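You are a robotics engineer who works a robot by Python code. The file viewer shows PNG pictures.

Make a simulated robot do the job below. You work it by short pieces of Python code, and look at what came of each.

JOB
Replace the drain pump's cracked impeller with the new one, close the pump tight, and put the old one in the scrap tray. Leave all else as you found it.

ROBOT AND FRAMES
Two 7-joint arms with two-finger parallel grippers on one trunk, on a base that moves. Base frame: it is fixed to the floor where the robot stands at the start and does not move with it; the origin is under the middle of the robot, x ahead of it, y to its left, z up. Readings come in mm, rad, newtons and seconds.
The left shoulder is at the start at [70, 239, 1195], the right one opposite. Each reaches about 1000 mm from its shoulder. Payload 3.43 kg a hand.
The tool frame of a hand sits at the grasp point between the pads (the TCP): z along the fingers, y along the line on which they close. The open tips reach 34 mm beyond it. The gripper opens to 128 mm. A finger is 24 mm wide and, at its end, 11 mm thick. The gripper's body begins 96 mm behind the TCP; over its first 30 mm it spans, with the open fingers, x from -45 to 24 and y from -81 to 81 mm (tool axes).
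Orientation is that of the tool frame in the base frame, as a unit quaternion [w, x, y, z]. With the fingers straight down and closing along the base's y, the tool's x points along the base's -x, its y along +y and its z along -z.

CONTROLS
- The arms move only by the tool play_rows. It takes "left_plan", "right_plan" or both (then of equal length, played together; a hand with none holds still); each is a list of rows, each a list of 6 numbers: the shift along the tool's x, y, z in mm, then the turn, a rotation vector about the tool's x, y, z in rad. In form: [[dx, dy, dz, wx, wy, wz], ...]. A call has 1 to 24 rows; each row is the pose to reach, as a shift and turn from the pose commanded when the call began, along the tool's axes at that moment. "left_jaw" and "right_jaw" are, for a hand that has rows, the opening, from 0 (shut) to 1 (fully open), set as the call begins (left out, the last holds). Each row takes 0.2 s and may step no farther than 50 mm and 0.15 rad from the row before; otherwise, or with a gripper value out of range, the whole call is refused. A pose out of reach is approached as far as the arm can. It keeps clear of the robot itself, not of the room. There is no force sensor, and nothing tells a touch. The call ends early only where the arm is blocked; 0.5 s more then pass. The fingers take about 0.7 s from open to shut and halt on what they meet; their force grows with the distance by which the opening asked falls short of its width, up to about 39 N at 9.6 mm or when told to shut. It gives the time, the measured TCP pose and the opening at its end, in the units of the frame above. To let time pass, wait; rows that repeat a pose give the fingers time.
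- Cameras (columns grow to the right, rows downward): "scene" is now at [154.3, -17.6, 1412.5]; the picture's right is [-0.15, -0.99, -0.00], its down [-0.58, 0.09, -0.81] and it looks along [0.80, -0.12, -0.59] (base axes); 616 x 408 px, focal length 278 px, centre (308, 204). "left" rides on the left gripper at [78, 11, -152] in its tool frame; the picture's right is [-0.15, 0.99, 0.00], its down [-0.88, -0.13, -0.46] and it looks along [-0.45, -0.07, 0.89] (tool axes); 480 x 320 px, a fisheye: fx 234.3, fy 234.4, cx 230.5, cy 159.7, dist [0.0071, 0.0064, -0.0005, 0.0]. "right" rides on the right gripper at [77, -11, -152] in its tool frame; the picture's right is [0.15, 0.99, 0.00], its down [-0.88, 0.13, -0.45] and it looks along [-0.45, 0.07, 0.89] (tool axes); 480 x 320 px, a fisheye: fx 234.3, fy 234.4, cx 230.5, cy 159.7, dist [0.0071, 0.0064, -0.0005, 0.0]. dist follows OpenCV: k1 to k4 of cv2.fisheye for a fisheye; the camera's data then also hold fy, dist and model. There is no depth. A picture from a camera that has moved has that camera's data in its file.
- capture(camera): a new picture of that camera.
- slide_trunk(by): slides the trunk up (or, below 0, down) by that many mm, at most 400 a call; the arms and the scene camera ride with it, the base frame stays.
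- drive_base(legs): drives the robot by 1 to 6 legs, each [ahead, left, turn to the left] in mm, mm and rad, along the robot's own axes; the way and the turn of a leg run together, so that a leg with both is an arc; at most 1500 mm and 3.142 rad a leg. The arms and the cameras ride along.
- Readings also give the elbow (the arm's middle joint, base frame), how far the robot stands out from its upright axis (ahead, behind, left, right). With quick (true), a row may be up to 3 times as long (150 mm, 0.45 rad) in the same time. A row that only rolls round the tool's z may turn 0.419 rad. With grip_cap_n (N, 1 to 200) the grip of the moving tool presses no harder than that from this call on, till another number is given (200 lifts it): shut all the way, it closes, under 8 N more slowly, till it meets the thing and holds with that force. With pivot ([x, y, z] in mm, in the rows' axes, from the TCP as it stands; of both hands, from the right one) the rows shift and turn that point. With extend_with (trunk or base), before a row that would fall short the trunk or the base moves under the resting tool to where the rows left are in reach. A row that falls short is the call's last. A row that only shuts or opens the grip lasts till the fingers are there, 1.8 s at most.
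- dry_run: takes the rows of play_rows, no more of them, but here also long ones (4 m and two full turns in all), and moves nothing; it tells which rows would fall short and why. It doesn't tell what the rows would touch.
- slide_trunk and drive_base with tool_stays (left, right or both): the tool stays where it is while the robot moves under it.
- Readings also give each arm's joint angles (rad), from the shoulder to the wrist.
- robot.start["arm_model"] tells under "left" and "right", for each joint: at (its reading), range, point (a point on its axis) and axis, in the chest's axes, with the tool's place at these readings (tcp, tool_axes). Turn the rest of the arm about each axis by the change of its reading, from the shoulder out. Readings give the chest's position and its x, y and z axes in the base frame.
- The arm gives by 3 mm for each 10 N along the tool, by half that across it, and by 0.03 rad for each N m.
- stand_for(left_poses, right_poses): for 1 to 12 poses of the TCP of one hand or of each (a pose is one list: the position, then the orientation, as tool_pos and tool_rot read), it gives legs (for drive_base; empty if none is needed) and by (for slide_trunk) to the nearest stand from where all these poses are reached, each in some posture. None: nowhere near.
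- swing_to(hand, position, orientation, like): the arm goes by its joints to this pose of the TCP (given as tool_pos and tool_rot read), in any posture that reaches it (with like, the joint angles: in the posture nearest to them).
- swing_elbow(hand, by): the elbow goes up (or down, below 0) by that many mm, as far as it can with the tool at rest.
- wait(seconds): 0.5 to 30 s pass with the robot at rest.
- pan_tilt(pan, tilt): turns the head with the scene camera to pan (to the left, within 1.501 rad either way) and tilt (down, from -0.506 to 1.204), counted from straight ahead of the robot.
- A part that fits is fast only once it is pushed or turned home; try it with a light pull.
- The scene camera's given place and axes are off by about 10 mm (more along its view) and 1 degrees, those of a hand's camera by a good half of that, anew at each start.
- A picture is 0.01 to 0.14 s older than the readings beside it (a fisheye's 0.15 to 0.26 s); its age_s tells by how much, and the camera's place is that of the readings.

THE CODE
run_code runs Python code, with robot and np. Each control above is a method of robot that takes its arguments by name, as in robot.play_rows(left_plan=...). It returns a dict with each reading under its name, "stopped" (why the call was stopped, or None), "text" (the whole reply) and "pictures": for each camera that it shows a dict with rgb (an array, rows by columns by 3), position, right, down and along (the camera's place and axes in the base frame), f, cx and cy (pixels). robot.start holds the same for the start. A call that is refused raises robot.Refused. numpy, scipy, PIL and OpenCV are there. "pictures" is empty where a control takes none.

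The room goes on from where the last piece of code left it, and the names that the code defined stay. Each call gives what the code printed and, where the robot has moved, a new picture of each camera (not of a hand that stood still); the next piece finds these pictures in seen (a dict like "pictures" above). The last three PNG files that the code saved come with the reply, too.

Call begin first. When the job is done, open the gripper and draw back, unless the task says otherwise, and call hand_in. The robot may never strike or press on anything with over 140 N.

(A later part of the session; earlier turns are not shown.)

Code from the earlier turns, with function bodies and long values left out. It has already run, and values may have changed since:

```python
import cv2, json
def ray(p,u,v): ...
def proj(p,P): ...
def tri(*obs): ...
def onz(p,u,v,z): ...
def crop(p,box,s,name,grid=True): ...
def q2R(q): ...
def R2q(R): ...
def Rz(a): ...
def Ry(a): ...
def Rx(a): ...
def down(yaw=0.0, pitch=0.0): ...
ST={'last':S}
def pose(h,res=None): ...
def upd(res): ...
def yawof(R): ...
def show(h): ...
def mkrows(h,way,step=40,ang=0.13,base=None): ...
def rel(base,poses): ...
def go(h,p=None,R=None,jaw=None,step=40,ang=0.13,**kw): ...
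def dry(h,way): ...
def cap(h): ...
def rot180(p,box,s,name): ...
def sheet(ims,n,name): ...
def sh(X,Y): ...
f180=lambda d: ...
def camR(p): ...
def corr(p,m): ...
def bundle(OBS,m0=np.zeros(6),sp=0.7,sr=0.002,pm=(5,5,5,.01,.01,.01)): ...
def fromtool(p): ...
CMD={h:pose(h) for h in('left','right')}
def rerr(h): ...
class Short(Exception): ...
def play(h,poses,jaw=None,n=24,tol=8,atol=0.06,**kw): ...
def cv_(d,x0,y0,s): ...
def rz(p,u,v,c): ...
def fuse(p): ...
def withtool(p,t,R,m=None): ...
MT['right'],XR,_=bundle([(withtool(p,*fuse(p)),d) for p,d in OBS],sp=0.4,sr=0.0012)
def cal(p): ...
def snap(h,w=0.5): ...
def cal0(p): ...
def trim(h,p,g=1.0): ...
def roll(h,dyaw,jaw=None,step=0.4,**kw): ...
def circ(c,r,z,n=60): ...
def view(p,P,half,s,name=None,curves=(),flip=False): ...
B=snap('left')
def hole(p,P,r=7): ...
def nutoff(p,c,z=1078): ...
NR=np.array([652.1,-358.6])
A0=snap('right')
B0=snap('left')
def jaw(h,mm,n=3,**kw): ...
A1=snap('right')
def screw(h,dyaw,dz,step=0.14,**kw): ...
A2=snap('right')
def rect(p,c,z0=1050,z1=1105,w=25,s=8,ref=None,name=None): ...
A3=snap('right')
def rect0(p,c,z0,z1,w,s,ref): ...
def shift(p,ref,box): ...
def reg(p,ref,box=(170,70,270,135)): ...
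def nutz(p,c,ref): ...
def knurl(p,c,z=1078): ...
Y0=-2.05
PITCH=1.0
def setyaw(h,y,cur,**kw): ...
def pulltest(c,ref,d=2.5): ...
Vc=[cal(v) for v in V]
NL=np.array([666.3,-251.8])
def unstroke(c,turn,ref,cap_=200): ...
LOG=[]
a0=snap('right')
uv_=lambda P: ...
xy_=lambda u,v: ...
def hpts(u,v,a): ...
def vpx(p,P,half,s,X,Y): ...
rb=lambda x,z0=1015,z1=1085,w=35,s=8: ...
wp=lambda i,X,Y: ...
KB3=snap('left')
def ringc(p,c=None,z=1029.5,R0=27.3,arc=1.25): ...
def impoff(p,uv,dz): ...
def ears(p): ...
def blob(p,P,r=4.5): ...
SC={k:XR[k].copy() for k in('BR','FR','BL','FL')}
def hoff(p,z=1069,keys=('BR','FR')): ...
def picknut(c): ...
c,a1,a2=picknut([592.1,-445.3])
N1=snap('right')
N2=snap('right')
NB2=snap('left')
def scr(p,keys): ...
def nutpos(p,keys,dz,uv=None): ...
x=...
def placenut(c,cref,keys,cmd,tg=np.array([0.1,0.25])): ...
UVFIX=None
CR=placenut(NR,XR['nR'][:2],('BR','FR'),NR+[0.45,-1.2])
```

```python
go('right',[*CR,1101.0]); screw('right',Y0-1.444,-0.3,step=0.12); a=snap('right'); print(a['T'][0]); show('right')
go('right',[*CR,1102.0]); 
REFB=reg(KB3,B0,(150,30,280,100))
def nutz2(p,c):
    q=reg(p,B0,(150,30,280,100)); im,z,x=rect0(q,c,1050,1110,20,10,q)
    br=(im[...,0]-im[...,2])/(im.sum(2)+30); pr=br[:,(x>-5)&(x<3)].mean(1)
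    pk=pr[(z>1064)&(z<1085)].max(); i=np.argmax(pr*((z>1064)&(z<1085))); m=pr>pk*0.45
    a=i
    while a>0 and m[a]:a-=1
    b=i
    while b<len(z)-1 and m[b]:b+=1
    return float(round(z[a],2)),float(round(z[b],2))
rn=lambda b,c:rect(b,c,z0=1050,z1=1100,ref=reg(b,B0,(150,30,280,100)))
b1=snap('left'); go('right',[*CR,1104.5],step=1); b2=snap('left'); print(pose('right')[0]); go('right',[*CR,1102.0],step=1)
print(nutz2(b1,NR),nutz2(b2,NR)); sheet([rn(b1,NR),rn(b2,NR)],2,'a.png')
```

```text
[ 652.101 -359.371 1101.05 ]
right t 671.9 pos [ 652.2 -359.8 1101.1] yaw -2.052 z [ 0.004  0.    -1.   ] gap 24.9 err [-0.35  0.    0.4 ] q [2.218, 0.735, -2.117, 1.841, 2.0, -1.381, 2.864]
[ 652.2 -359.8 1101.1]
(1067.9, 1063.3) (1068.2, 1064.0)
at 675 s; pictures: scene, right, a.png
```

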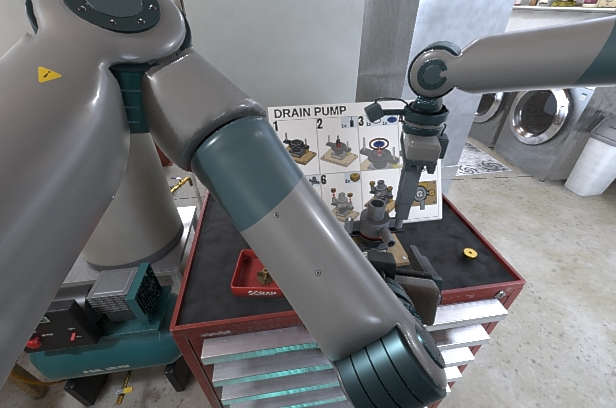

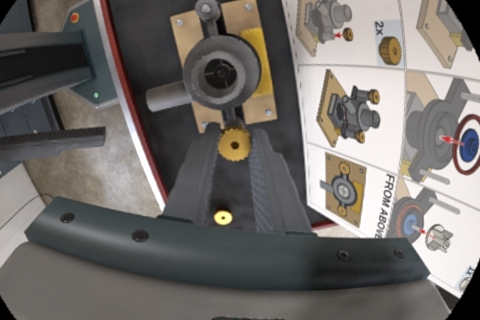

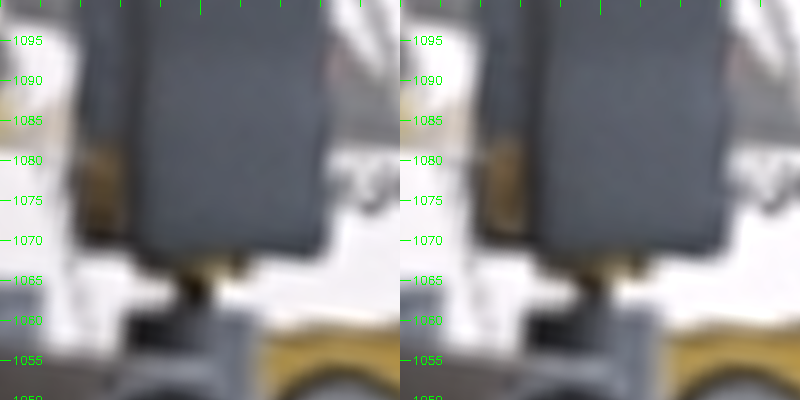

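```python
def cyaw(): return yawof(CMD['right'][1])
def instroke(cmd,c,h,cap_=20,sw=5.4,y1=-1.95,ycur=None):
    # h: nut's present height above its seat
    jaw('right',37,3)
    z=1102.6+max(h,0)
    y=cyaw(); 
    if y<-2.6: y+=2*np.pi
    go('right',[*cmd,max(z+1,CMD['right'][0][2])]); roll('right',y1+sw-y); go('right',[*cmd,z],step=6)
    b0=snap('left'); g=jaw('right',0,7,grip_cap_n=cap_); a0=snap('right')
    dz=sw/2/np.pi*PITCH
    screw('right',-sw,-min(dz,max(h,0))); a=snap('right'); b=snap('left')
    print('h %.2f gap %.1f'%(h-dz,g),ST['last']['right_finger_gap'],nutz2(b0,c),nutz2(b,c),a['T'][0],'yaw err %.4f'%(yawof(a['T'][1])-y1),np.array(hole(a0,a0['T'][0]-[0,0,24])),np.array(hole(a,a['T'][0]-[0,0,24])))
    LOG.append((a0,a,b0,b)); return h-dz
LOG=[]; hR=3.65; CRc=CR+[0,0.3]
for i in range(3): hR=instroke(CRc,NR,hR)
sheet([rn(l_[2],NR) for l_ in LOG]+[rn(LOG[-1][3],NR)],4,'a.png')
```

```text
h 2.79 gap 24.6 24.5 (1074.9, 1064.6) (1071.1, 1063.8) [ 652.124 -358.397 1104.814] yaw err -0.0046 [234.4   142.536] [234.355 142.516]
h 1.93 gap 24.7 24.7 (1072.6, 1063.3) (1070.2, 1062.7) [ 652.349 -359.025 1105.173] yaw err 0.0021 [234.57  141.561] [234.536 141.99 ]
h 1.07 gap 25.2 24.9 (1071.0, 1062.6) (1069.1, 1062.2) [ 651.97  -358.828 1103.656] yaw err 0.0017 [234.595 141.646] [234.553 142.042]
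at 731 s; pictures: scene, right, a.png
```

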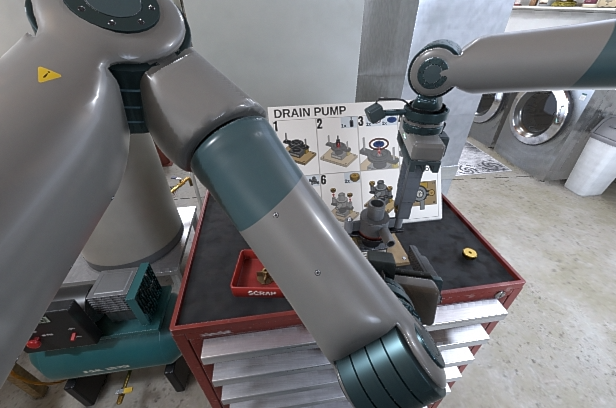

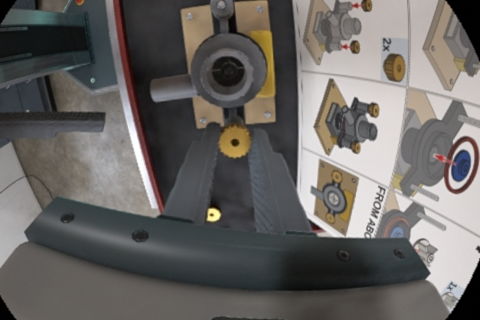

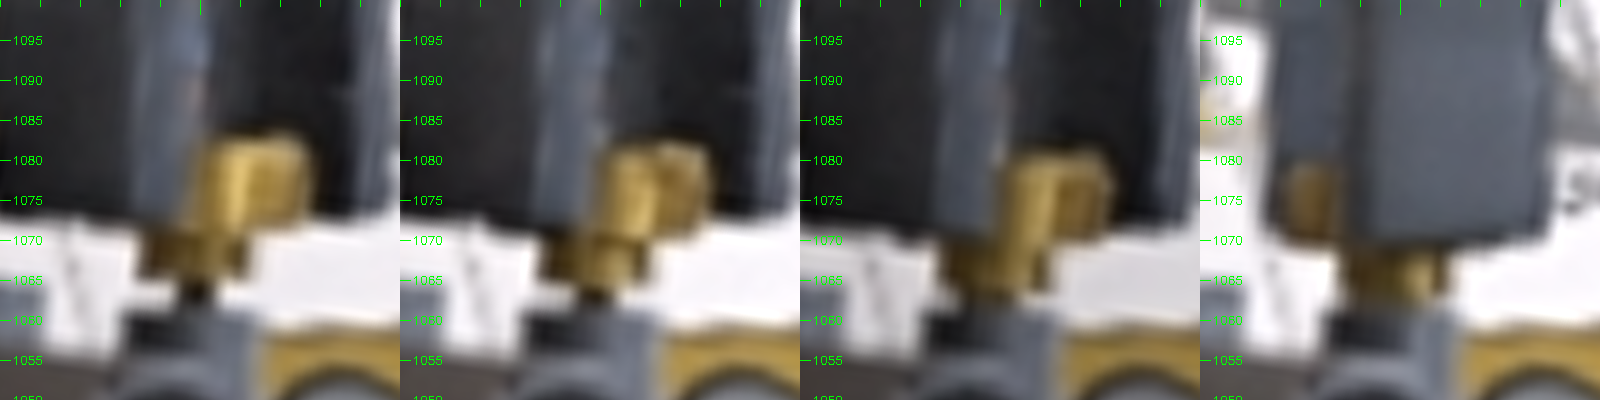

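```python
jaw('right',37,4); go('right',[*CRc,1150],step=10); roll('right',1.444-cyaw())
c,a1,a2=picknut([584.3,-509])
go('right',[*c,1155],step=20); go('right',[*NL,1155],step=25); N3=snap('right'); print(N3['T'][0],np.array(hole(N3,N3['T'][0]-[0,0,19])),ST['last']['right_finger_gap'])
go('right',[*NL,1112],step=5); N4=snap('right'); NB4=snap('left'); print(N4['T'][0],np.array(hole(N4,N4['T'][0]-[0,0,19])))
for x in (a0,N3,N4):
    print([(k,proj(x,SC[k]).round(),scr(x,(k,))) for k in SC])
sheet([view(N3,[*NL,1069],35,8,None,[circ(NL,2,1069,10)]),view(N4,[*NL,1069],35,8),rect(NB4,NL,z0=1045,z1=1105,w=25,s=9,ref=reg(NB4,B0,(150,30,280,100)))],3,'a.png')
```

```text
[ 584.842 -507.441 1019.562] [ 584.323 -508.456  978.   ] [-0.613 -1.042]
[ 584.297 -508.886  996.863] [ 584.667 -508.163  978.   ] [0.316 0.723]
gap 25.0 [ 583.507 -508.691  996.716] [234.199 146.683]
25.0 [234.173 146.438]
[ 665.912 -252.006 1154.984] [234.403 146.179] 25.0
[ 666.303 -250.645 1112.665] [234.459 146.024]
[('BR', array([215.,   7.]), array([ 0.193, -0.163])), ('FR', array([285.,  19.]), array([ 0.015, -0.032])), ('BL', array([201., 113.]), array([ 0.142, -0.31 ])), ('FL', array([265., 122.]), array([-0.377, -0.161]))]
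[('BR', array([218.,  13.]), array([ 0.219, -0.589])), ('FR', array([277.,  23.]), array([ 0.245, -0.43 ])), ('BL', array([205., 103.]), array([ 0.462, -0.178])), ('FL', array([260., 111.]), array([-0.063,  0.188]))]
[('BR', array([215.,   7.]), array([-0.21 , -0.331])), ('FR', array([283.,  19.]), array([-0.319, -0.033])), ('BL', array([202., 109.]), array([-0.107,  0.028])), ('FL', array([264., 118.]), array([-0.294, -0.023]))]
at 756 s; pictures: scene, right, a.png
```

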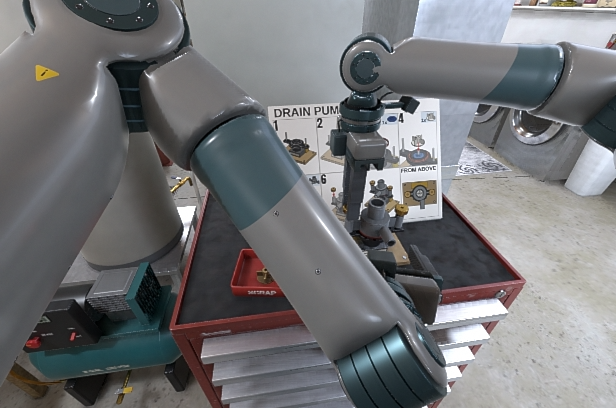

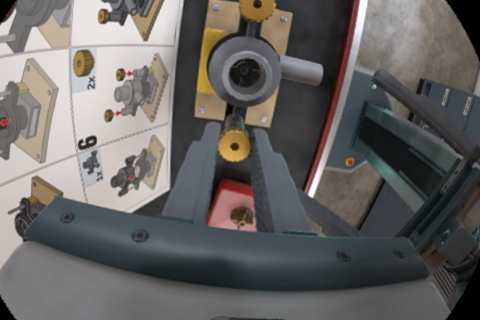

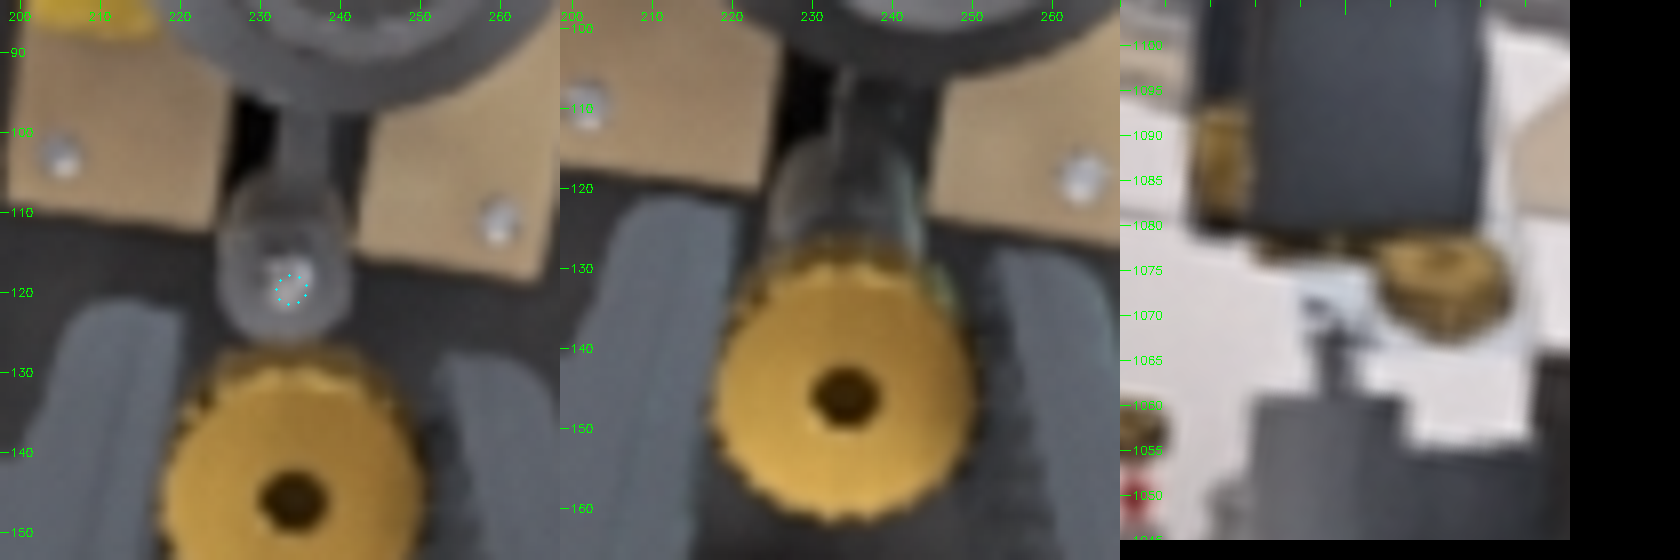

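```python
UVFIX=(234.43,146.08); ALL=('BR','FR','BL','FL'); cref=np.array([666.3,-251.6])
e=nutpos(N4,ALL,19.3,UVFIX)-cref; print(e)
CL=placenut(NL,cref,ALL,NL-0.9*e,tg=np.zeros(2)); print(CL)
```

```text
[0.12  1.872]
e [-0.739  0.042] [ 665.96  -252.691 1109.19 ]
e [-0.192 -0.179] [ 667.043 -252.843 1109.815]
1105 [ 666.218 -253.749 1104.636] [-0.667 -0.27 ] 25.0
1103 [ 666.635 -252.681 1103.746] [-0.308 -0.396] 25.0
1101.3 [ 666.744 -252.887 1103.016] [-0.087 -0.398] 25.0
1100 [ 666.754 -252.858 1103.031] [-0.015 -0.332] 25.0
[ 666.783 -253.519]
at 766 s; pictures: scene, right, a.png
```

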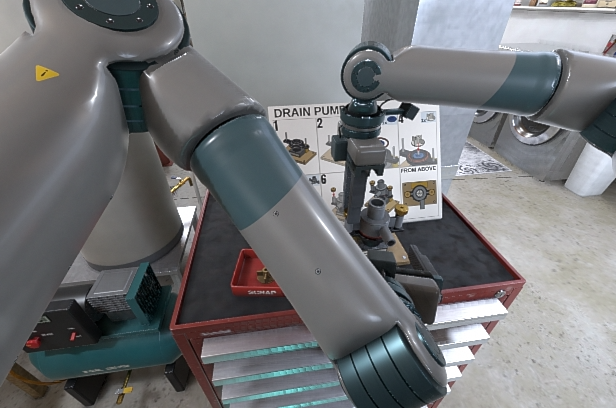

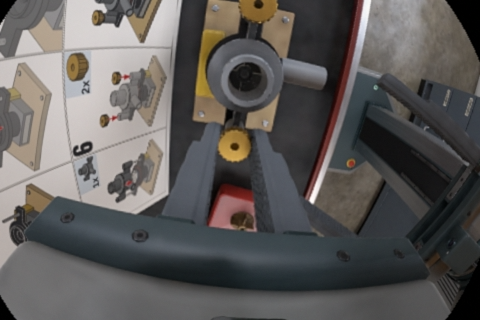

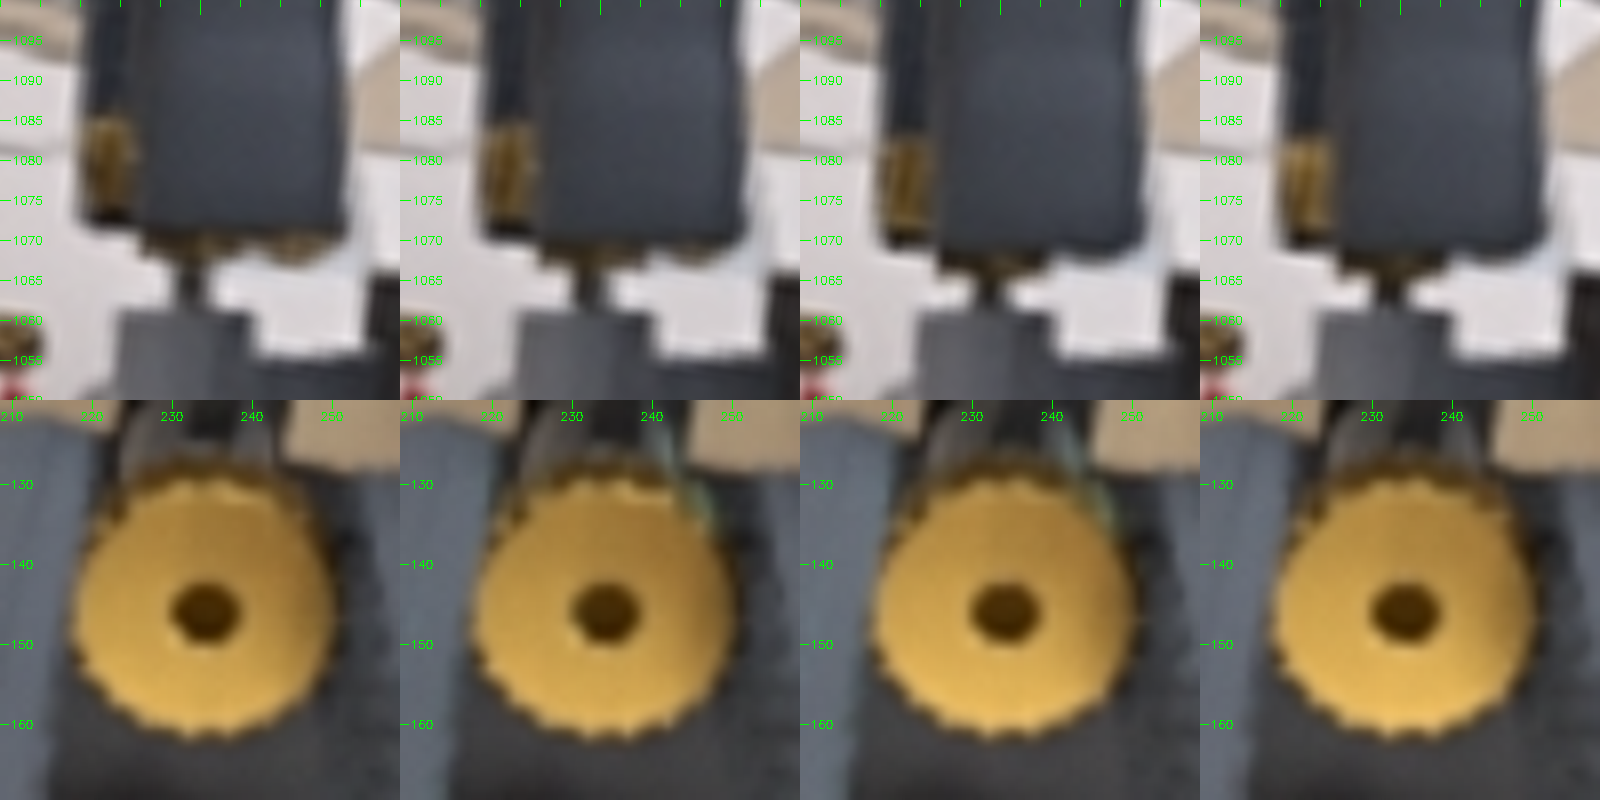

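```python
CLc=CL+[0.1,1.0]
n=29; ps=[]
for i in range(n+1):
    y=1.444+(-1.95-1.444)*i/n; R=down(y); ps.append((np.r_[CLc+0.7*R[:2,0],1101.2-0.3*i/n],R))
play('right',ps); a=snap('right'); print(a['T'][0]); show('right')
p=CMD['right'][0].copy(); go('right',p+[0,0,1.1]); b1=snap('left'); go('right',p+[0,0,3.8],step=1); b2=snap('left'); zt=pose('right')[0][2]; print(zt); go('right',p+[0,0,1.1],step=1)
z1,z2=nutz2(b1,NL),nutz2(b2,NL); print(z1,z2)
LOG=[]
if zt<1103.2:
    hL=3.66
    for i in range(3): hL=instroke(CLc,NL,hL)
sheet([rn(b1,NL),rn(b2,NL)]+[rn(l_[2],NL) for l_ in LOG]+[rn(l_[3],NL) for l_ in LOG[-1:]],3,'a.png')
```

```text
[ 666.402 -250.167 1101.831]
right t 773.0 pos [ 667.3 -249.8 1101.8] yaw -1.952 z [ 0.001  0.006 -1.   ] gap 25.0 err [0.158 2.068 0.9  ] q [2.171, 0.525, -2.047, 1.808, 2.047, -1.325, 2.927]
1101.8
(1067.8, 1063.7) (1068.0, 1064.0)
h 2.80 gap 24.8 24.8 (1080.9, 1064.8) (1071.5, 1063.4) [ 666.933 -251.34  1106.185] yaw err 0.0012 [234.355 141.832] [234.434 142.017]
h 1.94 gap 24.3 24.3 (1080.4, 1063.8) (1070.3, 1062.6) [ 666.636 -251.849 1105.128] yaw err -0.0022 [234.276 142.222] [234.52  142.564]
h 1.08 gap 25.0 24.5 (1079.4, 1063.0) (1069.3, 1061.7) [ 665.919 -252.566 1104.831] yaw err 0.0039 [234.093 141.909] [234.403 141.915]
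at 832 s; pictures: scene, right, a.png
```

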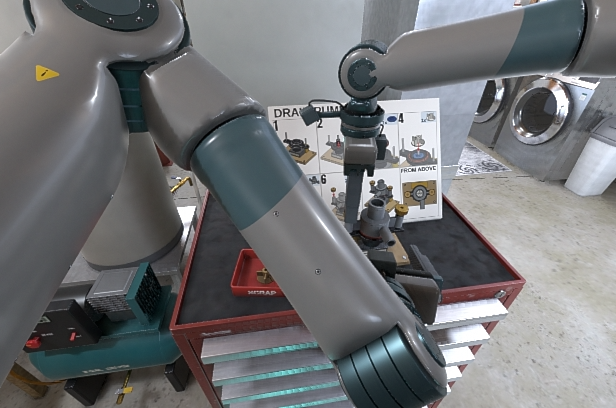

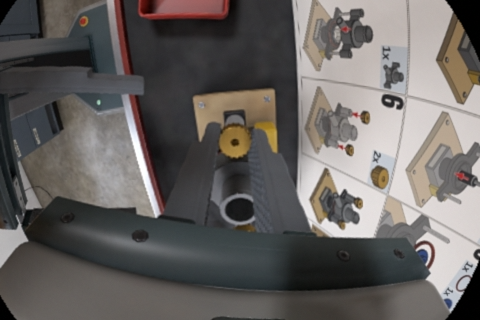

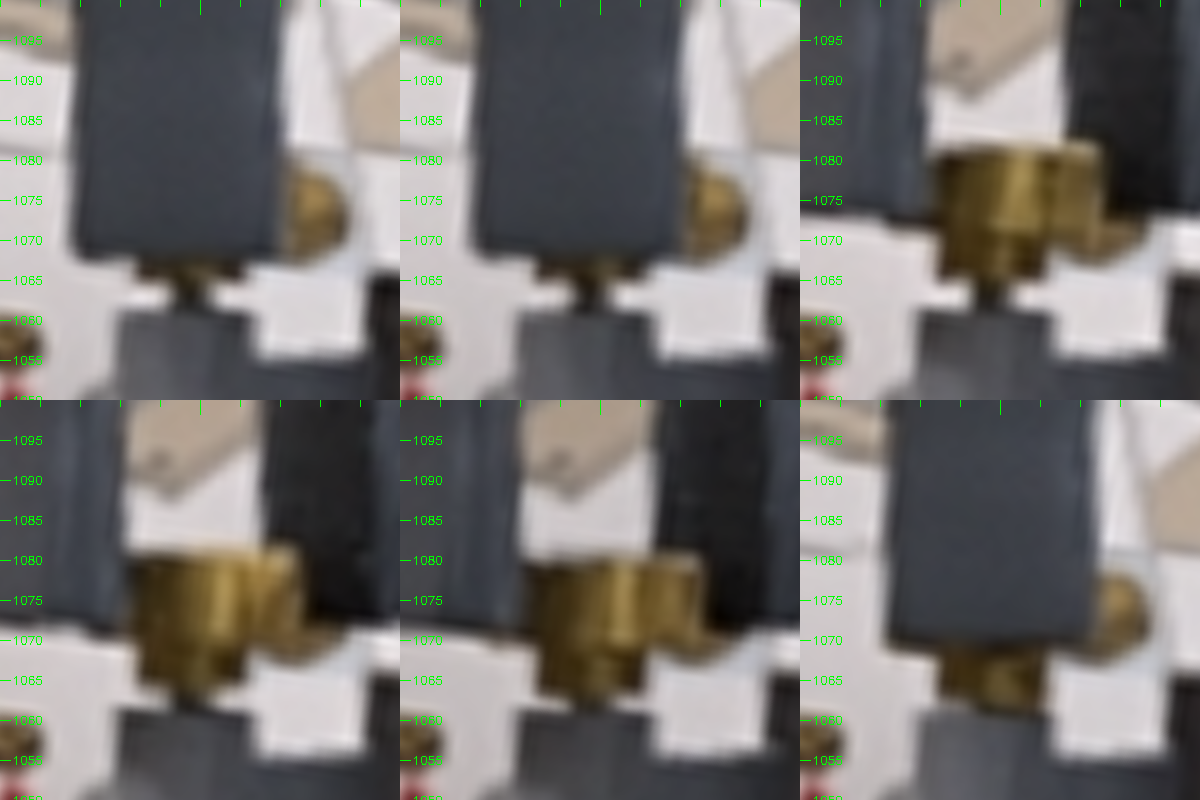

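```python
def kphase(p,N=20,dz=24.5):
    t,R=p['T']; uv=hole(p,t-[0,0,dz]); P=onz(p,*uv,t[2]-dz); y=yawof(R)
    th=np.linspace(-0.85,0.85,120); rr=np.arange(12.2,14.3,0.15)
    Q=P+rr[:,None,None]*np.stack([np.cos(y+th),np.sin(y+th),0*th],-1)[None]
    m=proj(p,Q).astype(np.float32); im=cv2.remap(p['rgb'].astype(np.float32),m[...,0],m[...,1],cv2.INTER_CUBIC)
    s=im[...,0].mean(0); s=s-np.polyval(np.polyfit(th,s,4),th); w=np.hanning(len(th))
    c=(s*w*np.exp(-1j*N*th)).sum()/w.sum(); return round(float(np.angle(c)),2),round(float(abs(c)),1)
for N in (16,18,20,22,24): print(N,[kphase(x,N) for x in (A1,A2,A3,LOG[-1][0],LOG[-1][1])])
def wrap(a): return (a+np.pi)%(2*np.pi)-np.pi
def tighten(cmd,c,h,cap_,nmax=11,st=0.47,y0=3.3,extra=2):
    jaw('right',37,3); z=1102.4+max(h,0); y=cyaw()
    if y<-2.6: y+=2*np.pi
    go('right',[*cmd,max(z+1,CMD['right'][0][2])]); roll('right',y0-y); go('right',[*cmd,z],step=6)
    g=jaw('right',0,8,grip_cap_n=cap_); a=snap('right'); out=[a]; print('start gap',g,'lag %.4f'%wrap(yawof(a['T'][1])-cyaw()),kphase(a)); k=0
    for i in range(nmax):
        dz=min(st/2/np.pi,max(h,0)); h-=st/2/np.pi
        screw('right',-st,-dz,step=0.1); a=snap('right'); out.append(a); lag=wrap(yawof(a['T'][1])-cyaw())
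        print('h %.2f yaw %.2f lag %.4f'%(h,cyaw(),lag),kphase(a),ST['last']['right_finger_gap'],a['T'][0])
        if lag>0.009: k+=1
        if k>=extra: break
    return h,out
hL,out=tighten(CLc,NL,hL,20)
sheet([view(x,x['T'][0]-[0,0,24.5],20,10) for x in out[-8:]],4,'a.png')
```

```text
16 [(-1.97, 2.6), (-2.84, 2.3), (-0.58, 1.5), (2.54, 3.3), (1.16, 5.6)]
18 [(-2.49, 5.6), (-2.88, 3.7), (-0.83, 0.8), (2.12, 3.9), (0.97, 7.7)]
20 [(-2.6, 7.3), (-2.84, 4.4), (-2.05, 0.6), (1.89, 3.4), (0.82, 8.0)]
22 [(-2.62, 6.2), (-2.79, 3.7), (-2.65, 1.0), (1.83, 2.3), (0.66, 6.0)]
24 [(-2.54, 3.3), (-2.74, 2.3), (-2.82, 1.1), (1.88, 1.4), (0.42, 3.0)]
start gap 24.6 lag -0.0034 (-1.3, 4.9)
h 1.01 yaw 2.83 lag 0.0005 (-1.08, 2.2) 24.6 [ 666.652 -250.971 1104.752]
h 0.93 yaw 2.36 lag -0.0054 (3.12, 1.7) 24.6 [ 666.852 -251.476 1104.978]
h 0.86 yaw 1.89 lag -0.0018 (-0.75, 6.3) 24.6 [ 666.715 -252.335 1105.102]
h 0.78 yaw 1.42 lag -0.0024 (-1.07, 8.9) 24.6 [ 665.855 -252.145 1104.188]
h 0.71 yaw 0.95 lag -0.0037 (2.11, 1.2) 24.6 [ 666.448 -252.281 1104.494]
h 0.63 yaw 0.48 lag 0.0015 (-1.52, 3.9) 24.6 [ 666.625 -251.95  1103.362]
h 0.56 yaw 0.01 lag -0.0070 (-1.68, 2.7) 24.6 [ 667.175 -251.283 1103.603]
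h 0.48 yaw -0.46 lag -0.0042 (-1.79, 4.1) 24.6 [ 666.274 -252.025 1104.386]
h 0.41 yaw -0.93 lag -0.0042 (-2.68, 2.8) 24.6 [ 666.23  -251.767 1103.402]
h 0.33 yaw -1.40 lag -0.0026 (-1.54, 7.0) 24.5 [ 667.057 -250.144 1103.799]
h 0.26 yaw -1.87 lag -0.0049 (-1.58, 6.9) 24.4 [ 666.202 -251.383 1103.969]
at 862 s; pictures: scene, right, a.png
```

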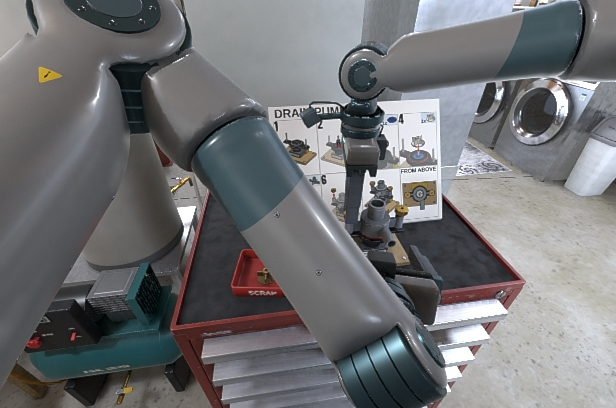

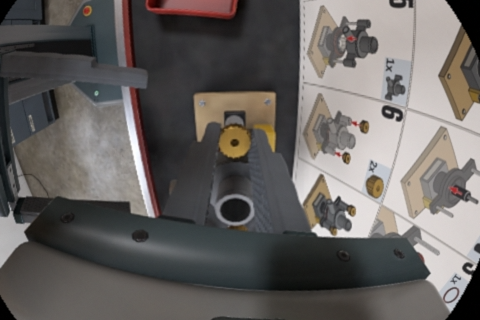

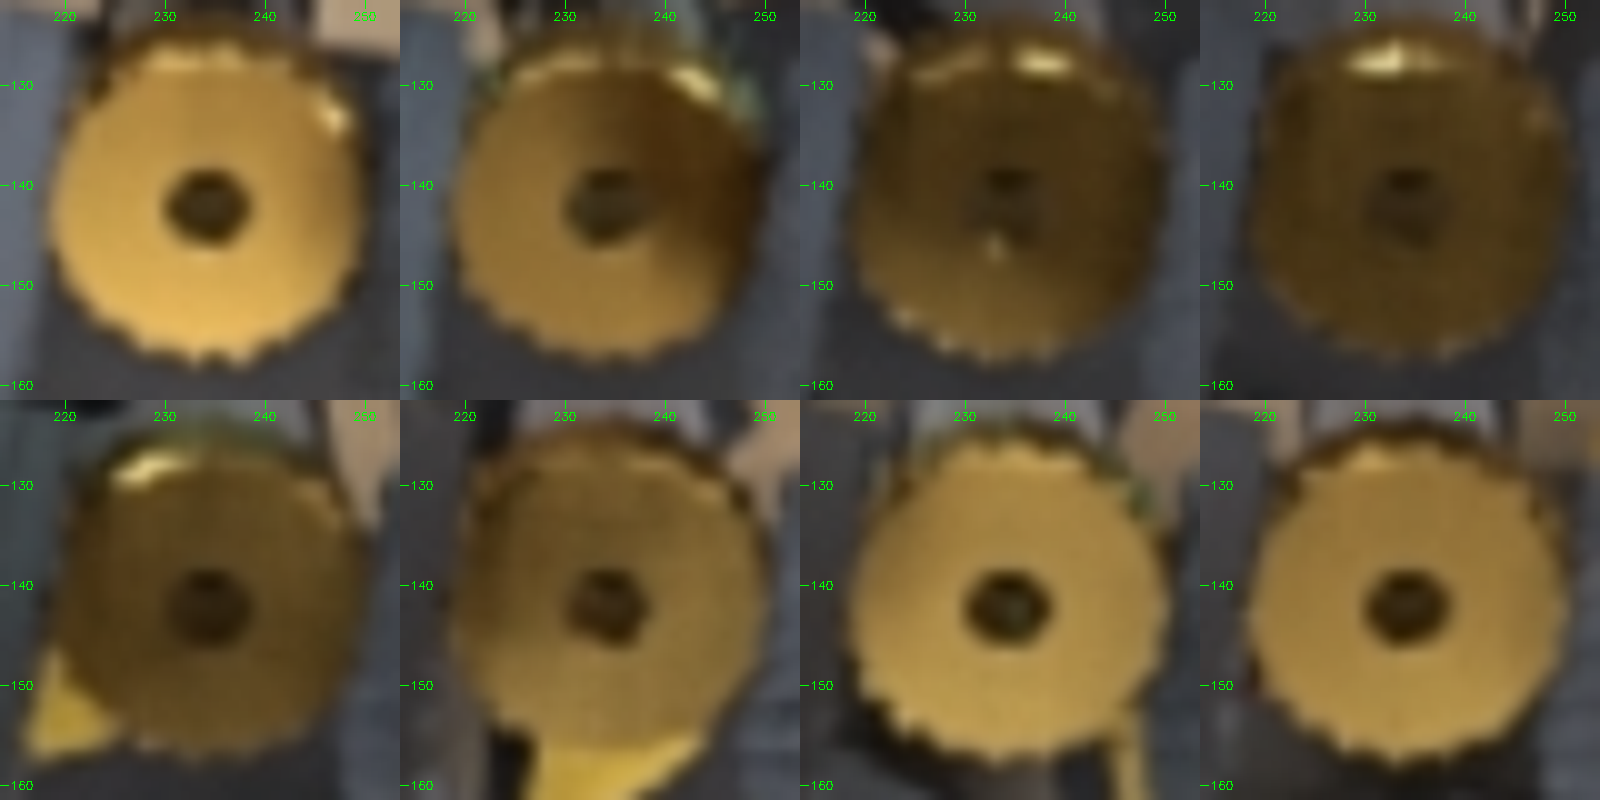

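```python
def tighten(cmd,c,h,cap_,nmax=11,st=0.39,y0=2.3,extra=2,thr=0.005):
    jaw('right',37,3); z=1102.2+max(h,0); y=cyaw()
    if y<-2.6: y+=2*np.pi
    go('right',[*cmd,max(z+1,CMD['right'][0][2])]); roll('right',y0-y); go('right',[*cmd,z],step=6)
    g=jaw('right',0,8,grip_cap_n=cap_); a=snap('right'); out=[a]; print('start gap',g,'lag %.4f'%wrap(yawof(a['T'][1])-cyaw()),kphase(a)); k=0
    for i in range(nmax):
        dz=min(st/2/np.pi,max(h,0)); h-=st/2/np.pi
        screw('right',-st,-dz,step=0.08); a=snap('right'); out.append(a); lag=wrap(yawof(a['T'][1])-cyaw())
        print('h %.2f yaw %.2f lag %.4f'%(h,cyaw(),lag),kphase(a),ST['last']['right_finger_gap'],a['T'][0])
        if lag>thr: k+=1
        if k>=extra: break
    return h,out
CLc=CLc+[-0.3,0]
hL,out=tighten(CLc,NL,hL,20,nmax=10)
b=snap('left'); print(nutz2(b,NL))
sheet([view(x,x['T'][0]-[0,0,24.5],20,10) for x in out[-7:]]+[rn(b,NL)],4,'a.png')
```

```text
start gap 24.3 lag -0.0011 (-1.31, 2.2)
h 0.20 yaw 1.91 lag -0.0000 (0.18, 4.8) 24.3 [ 666.268 -251.86  1102.98 ]
h 0.13 yaw 1.52 lag 0.0027 (0.05, 5.2) 24.3 [ 665.796 -251.673 1102.22 ]
h 0.07 yaw 1.13 lag -0.0005 (0.54, 3.0) 24.3 [ 665.867 -251.868 1102.567]
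h 0.01 yaw 0.74 lag -0.0021 (-1.39, 1.1) 24.3 [ 665.582 -251.718 1102.499]
h -0.05 yaw 0.35 lag 0.0020 (-0.76, 3.4) 24.3 [ 665.5   -252.248 1102.719]
h -0.11 yaw -0.04 lag -0.0010 (-0.71, 0.8) 24.3 [ 666.003 -251.979 1102.422]
h -0.18 yaw -0.43 lag 0.0006 (-0.87, 3.9) 24.3 [ 665.15  -251.389 1102.402]
h -0.24 yaw -0.82 lag 0.0046 (2.07, 0.9) 24.6 [ 665.776 -251.45  1102.645]
h -0.30 yaw -1.21 lag 0.0016 (-1.19, 6.1) 24.7 [ 666.007 -251.546 1101.944]
h -0.36 yaw -1.60 lag -0.0001 (2.96, 7.5) 25.0 [ 666.042 -253.238 1102.038]
(1067.5, 1061.2)
at 890 s; pictures: scene, right, a.png
```

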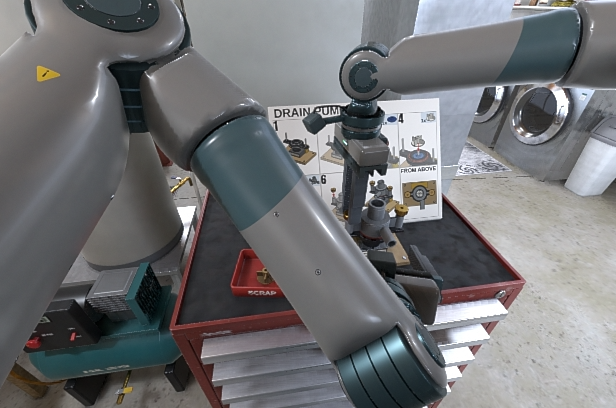

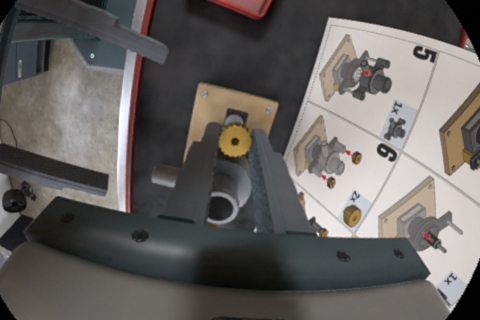

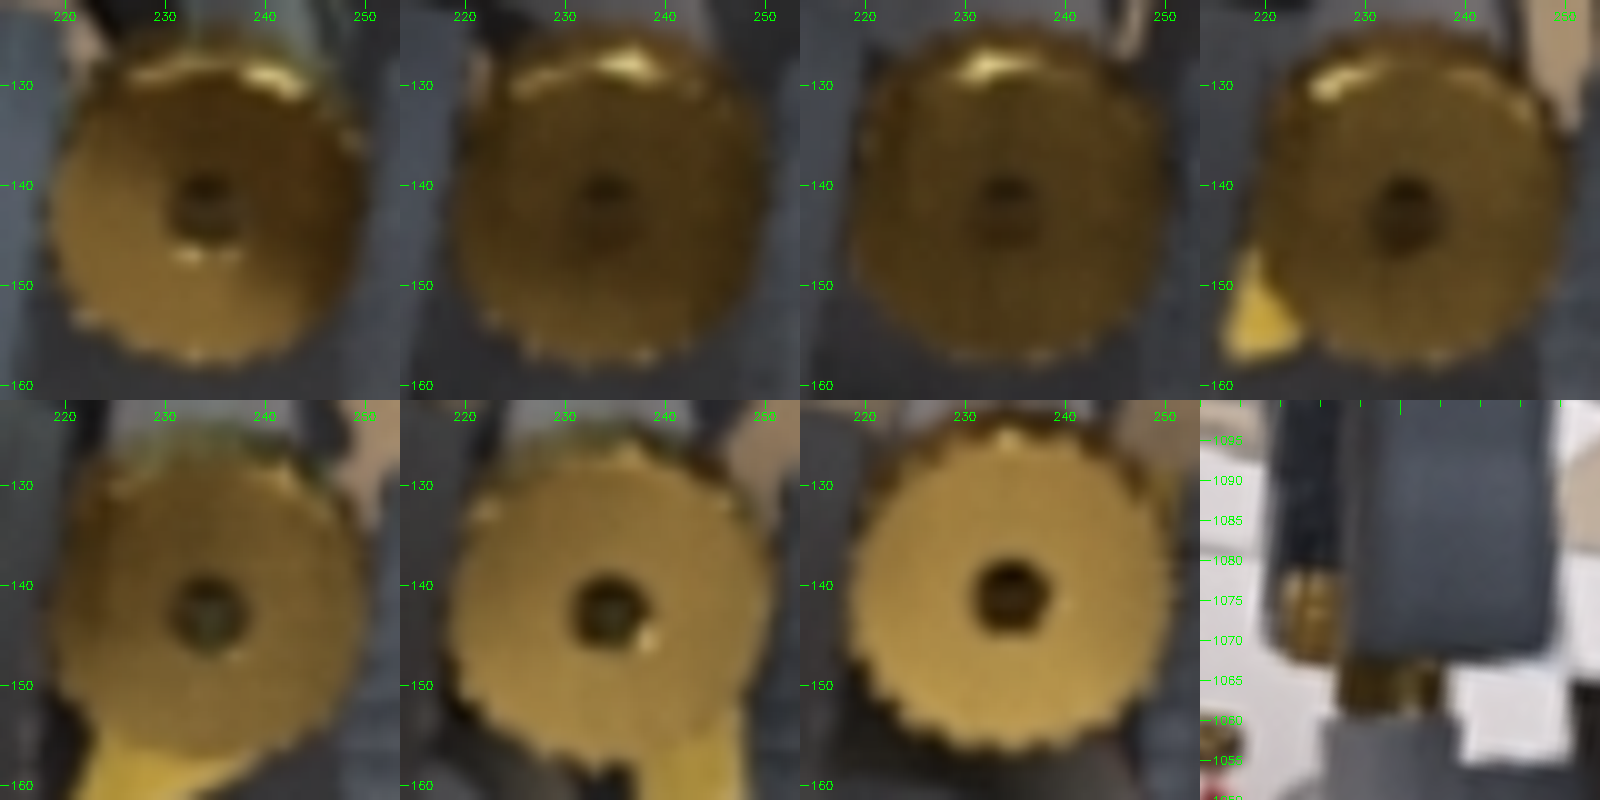

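```python
jaw('right',37,4); go('right',[*CLc,1145],step=10); go('right',[*CRc,1145],step=25); go('right',[*CRc,1118],step=10); a=snap('right'); P,o,uv=nutoff(a,NR,1079); print(P,o)
LOG=[]; hR=instroke(CRc,NR,hR,20)
hR,out=tighten(CRc,NR,hR,20,nmax=10)
b=snap('left'); print(nutz2(b,NR))
sheet([view(x,x['T'][0]-[0,0,24.5],20,10) for x in out[-7:]]+[rn(b,NR)],4,'a.png')
```

```text
[ 653.068 -358.742 1079.   ] [1.245 0.432]
h 0.21 gap 25.1 24.3 (1070.0, 1061.7) (1068.5, 1061.3) [ 652.794 -356.669 1103.166] yaw err -0.0008 [234.42  141.243] [233.976 144.554]
start gap 24.7 lag -0.0008 (-0.67, 2.1)
h 0.15 yaw 1.91 lag 0.0028 (-0.27, 2.6) 24.5 [ 652.513 -357.97  1102.435]
h 0.09 yaw 1.52 lag 0.0020 (1.64, 3.3) 25.2 [ 653.724 -359.86  1102.296]
h 0.03 yaw 1.13 lag 0.0051 (1.12, 3.5) 24.5 [ 652.249 -359.165 1101.743]
h -0.04 yaw 0.74 lag 0.0042 (-0.82, 1.9) 24.4 [ 652.686 -359.528 1102.456]
h -0.10 yaw 0.35 lag 0.0035 (0.5, 2.6) 25.0 [ 651.476 -359.155 1102.563]
h -0.16 yaw -0.04 lag -0.0007 (1.46, 1.0) 25.1 [ 651.673 -359.272 1102.48 ]
h -0.22 yaw -0.43 lag 0.0026 (0.31, 3.1) 24.7 [ 651.041 -358.499 1102.904]
h -0.28 yaw -0.82 lag -0.0024 (-1.49, 5.6) 24.6 [ 651.742 -358.797 1101.123]
h -0.35 yaw -1.21 lag -0.0025 (-2.62, 6.2) 25.3 [ 652.292 -358.337 1102.081]
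h -0.41 yaw -1.60 lag 0.0030 (2.28, 8.0) 25.0 [ 652.751 -358.712 1102.868]
(1073.2, 1061.4)
at 943 s; pictures: scene, right, a.png
```

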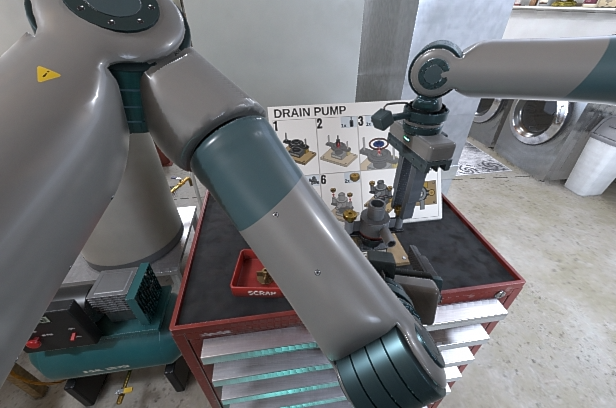

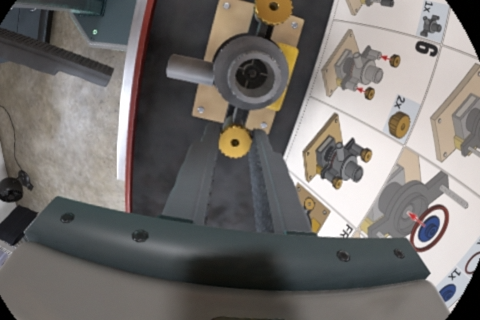

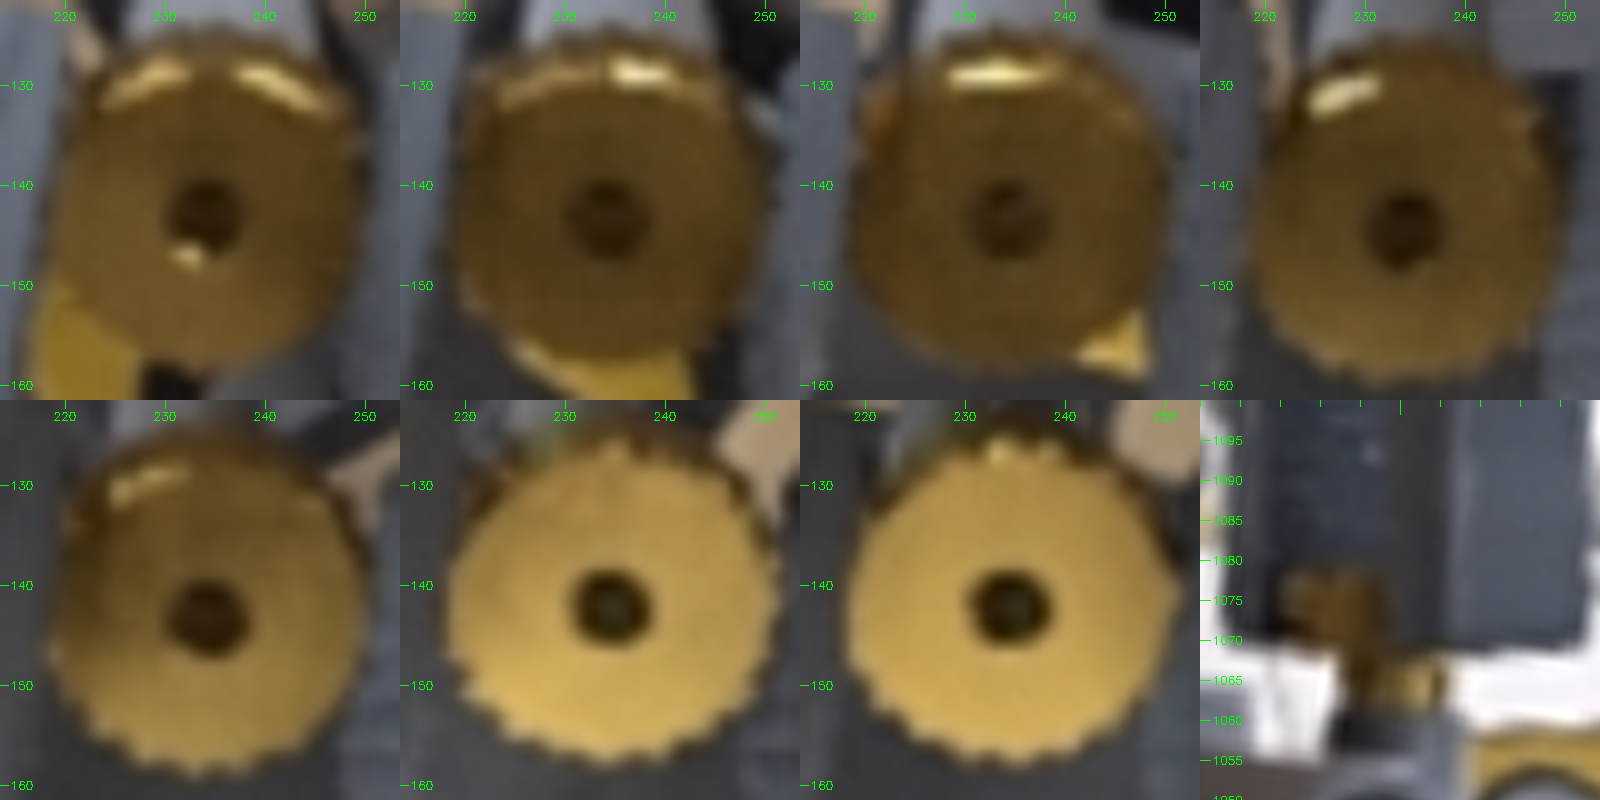

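```python
def wphase(a):
    ph,am=kphase(a); return round(float(wrap(20*yawof(a['T'][1])-ph)),2),am
def final(cmd,cap_=200,y0=-0.95,n=9,st=0.11):
    jaw('right',37,3); go('right',[*cmd,max(1103.5,CMD['right'][0][2])]); roll('right',y0-cyaw()); go('right',[*cmd,1102.3],step=6)
    a=snap('right'); print('open',wphase(a)); out=[a]
    g=jaw('right',0,8,grip_cap_n=cap_); a=snap('right'); print('shut',g,wphase(a),'lag %.4f'%wrap(yawof(a['T'][1])-cyaw()))
    for i in range(n):
        screw('right',-st,0,step=0.06); a=snap('right'); out.append(a)
        print('yaw %.2f lag %.4f'%(cyaw(),wrap(yawof(a['T'][1])-cyaw())),'world',wphase(a),'hand',kphase(a)[0],ST['last']['right_finger_gap'],a['T'][0])
    return out
print([wphase(x) for x in out[-3:]])
o1=final(CRc); o2=final(CRc)
b=snap('left'); print(nutz2(b,NR)); sheet([rn(B,NR),rn(b,NR)],2,'a.png')
```

```text
[(-2.39, 5.6), (-2.78, 6.2), (-2.8, 8.0)]
open (-3.08, 5.2)
shut 24.3 (-2.16, 5.2) lag 0.0053
yaw -1.06 lag 0.0104 world (-2.78, 6.0) hand 0.64 25.0 [ 652.094 -358.083 1103.257]
yaw -1.17 lag 0.0068 world (-2.49, 4.9) hand -1.92 25.1 [ 652.439 -358.87  1102.509]
yaw -1.28 lag 0.0026 world (-2.58, 6.7) hand 2.17 24.4 [ 652.554 -359.108 1102.965]
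yaw -1.39 lag 0.0082 world (-2.6, 8.0) hand 0.1 24.2 [ 651.74  -358.873 1102.223]
yaw -1.50 lag 0.0139 world (-2.59, 7.3) hand -2.0 24.4 [ 651.913 -358.286 1102.405]
yaw -1.61 lag 0.0099 world (-2.71, 7.7) hand 2.12 25.0 [ 652.02  -358.778 1102.361]
yaw -1.72 lag 0.0101 world (-2.55, 8.5) hand -0.23 24.7 [ 652.3   -359.378 1102.17 ]
yaw -1.83 lag 0.0024 world (-2.78, 9.1) hand -2.36 24.3 [ 652.486 -358.607 1101.871]
yaw -1.94 lag 0.0123 world (-2.73, 6.1) hand 1.87 24.4 [ 651.53  -359.252 1102.344]
open (-2.5, 6.5)
shut 24.5 (-2.11, 4.1) lag 0.0032
yaw -1.06 lag 0.0097 world (-2.71, 5.1) hand 0.55 24.8 [ 652.169 -358.329 1101.749]
yaw -1.17 lag 0.0065 world (-2.35, 6.7) hand -2.07 24.6 [ 652.009 -358.415 1101.368]
yaw -1.28 lag 0.0011 world (-2.76, 6.6) hand 2.31 24.6 [ 652.207 -359.172 1101.72 ]
yaw -1.39 lag 0.0083 world (-2.29, 6.8) hand -0.21 24.2 [ 652.42  -359.551 1101.354]
yaw -1.50 lag 0.0122 world (-2.63, 7.7) hand -1.99 24.6 [ 652.27  -358.479 1101.55 ]
yaw -1.61 lag 0.0135 world (-2.77, 6.8) hand 2.26 24.8 [ 652.179 -358.873 1101.873]
yaw -1.72 lag 0.0078 world (-2.67, 7.4) hand -0.16 24.6 [ 651.832 -359.203 1101.654]
yaw -1.83 lag -0.0003 world (-2.74, 7.8) hand -2.45 24.6 [ 652.705 -360.018 1101.915]
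yaw -1.94 lag 0.0105 world (-2.61, 7.9) hand 1.72 24.0 [ 652.228 -359.65  1101.745]
(1067.6, 1061.1)
at 982 s; pictures: scene, right, a.png
```

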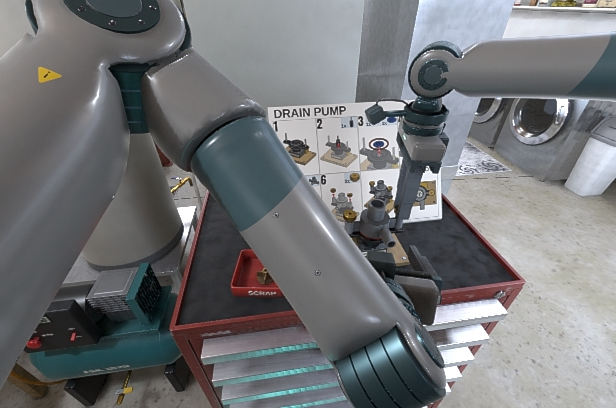

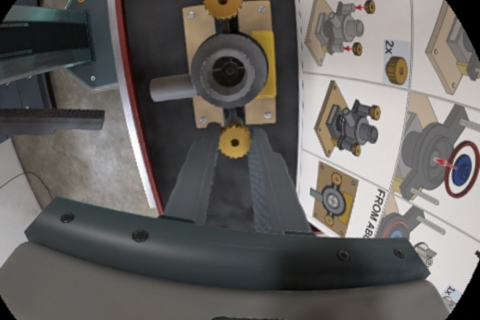

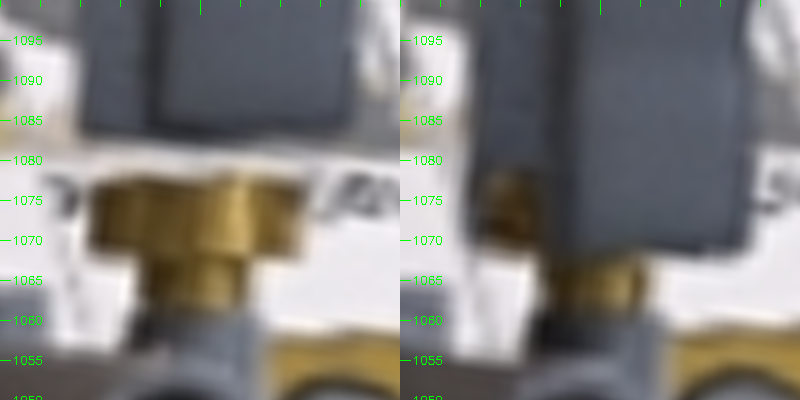

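```python
jaw('right',37,4); go('right',[*CRc,1145],step=10); roll('right',-0.95-cyaw()); go('right',[*CLc,1145],step=25); go('right',[*CLc,1118],step=10); a=snap('right'); P,o,uv=nutoff(a,NL,1078); print(P,o)
assert np.linalg.norm(o)<3
CLf=CLc+0.6*o
o3=final(CLf); o4=final(CLf,n=6,y0=-1.25)
```

```text
[ 665.201 -251.159 1078.   ] [-0.442  1.088]
open (-2.94, 2.2)
shut 24.2 (-2.71, 1.5) lag 0.0015
yaw -1.06 lag 0.0087 world (-2.02, 2.5) hand -0.16 24.7 [ 665.476 -251.512 1103.152]
yaw -1.17 lag 0.0004 world (2.44, 6.3) hand -0.7 24.9 [ 665.76  -251.638 1102.704]
yaw -1.28 lag 0.0073 world (2.14, 5.8) hand -2.46 24.6 [ 666.378 -250.593 1102.657]
yaw -1.39 lag 0.0016 world (2.39, 5.8) hand 1.26 24.2 [ 666.042 -251.551 1103.374]
yaw -1.50 lag 0.0058 world (1.98, 7.1) hand -0.45 24.3 [ 666.136 -250.905 1102.527]
yaw -1.61 lag 0.0031 world (1.48, 8.0) hand -2.2 24.3 [ 666.153 -251.469 1102.867]
yaw -1.72 lag 0.0094 world (1.33, 8.7) hand 2.16 24.6 [ 666.088 -250.73  1103.043]
yaw -1.83 lag 0.0099 world (0.92, 9.2) hand 0.38 24.8 [ 666.09  -251.604 1102.756]
yaw -1.94 lag 0.0041 world (0.92, 6.8) hand -1.94 24.6 [ 666.184 -250.578 1102.268]
open (0.61, 3.5)
shut 24.7 (0.53, 6.5) lag 0.0040
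yaw -1.36 lag 0.0050 world (0.42, 7.9) hand -2.39 24.7 [ 667.096 -250.537 1102.476]
yaw -1.47 lag 0.0005 world (0.47, 6.0) hand 1.56 24.3 [ 666.347 -251.753 1102.384]
yaw -1.58 lag 0.0082 world (0.57, 5.2) hand -0.59 24.3 [ 666.351 -250.924 1102.095]
yaw -1.69 lag 0.0054 world (-0.36, 9.4) hand -1.92 24.4 [ 666.411 -250.558 1101.82 ]
yaw -1.80 lag 0.0113 world (-0.48, 5.2) hand 2.41 24.8 [ 665.733 -251.29  1102.867]
yaw -1.91 lag 0.0042 world (-1.02, 6.3) hand 0.6 24.8 [ 665.913 -251.234 1102.475]
at 1022 s; pictures: scene, right
```

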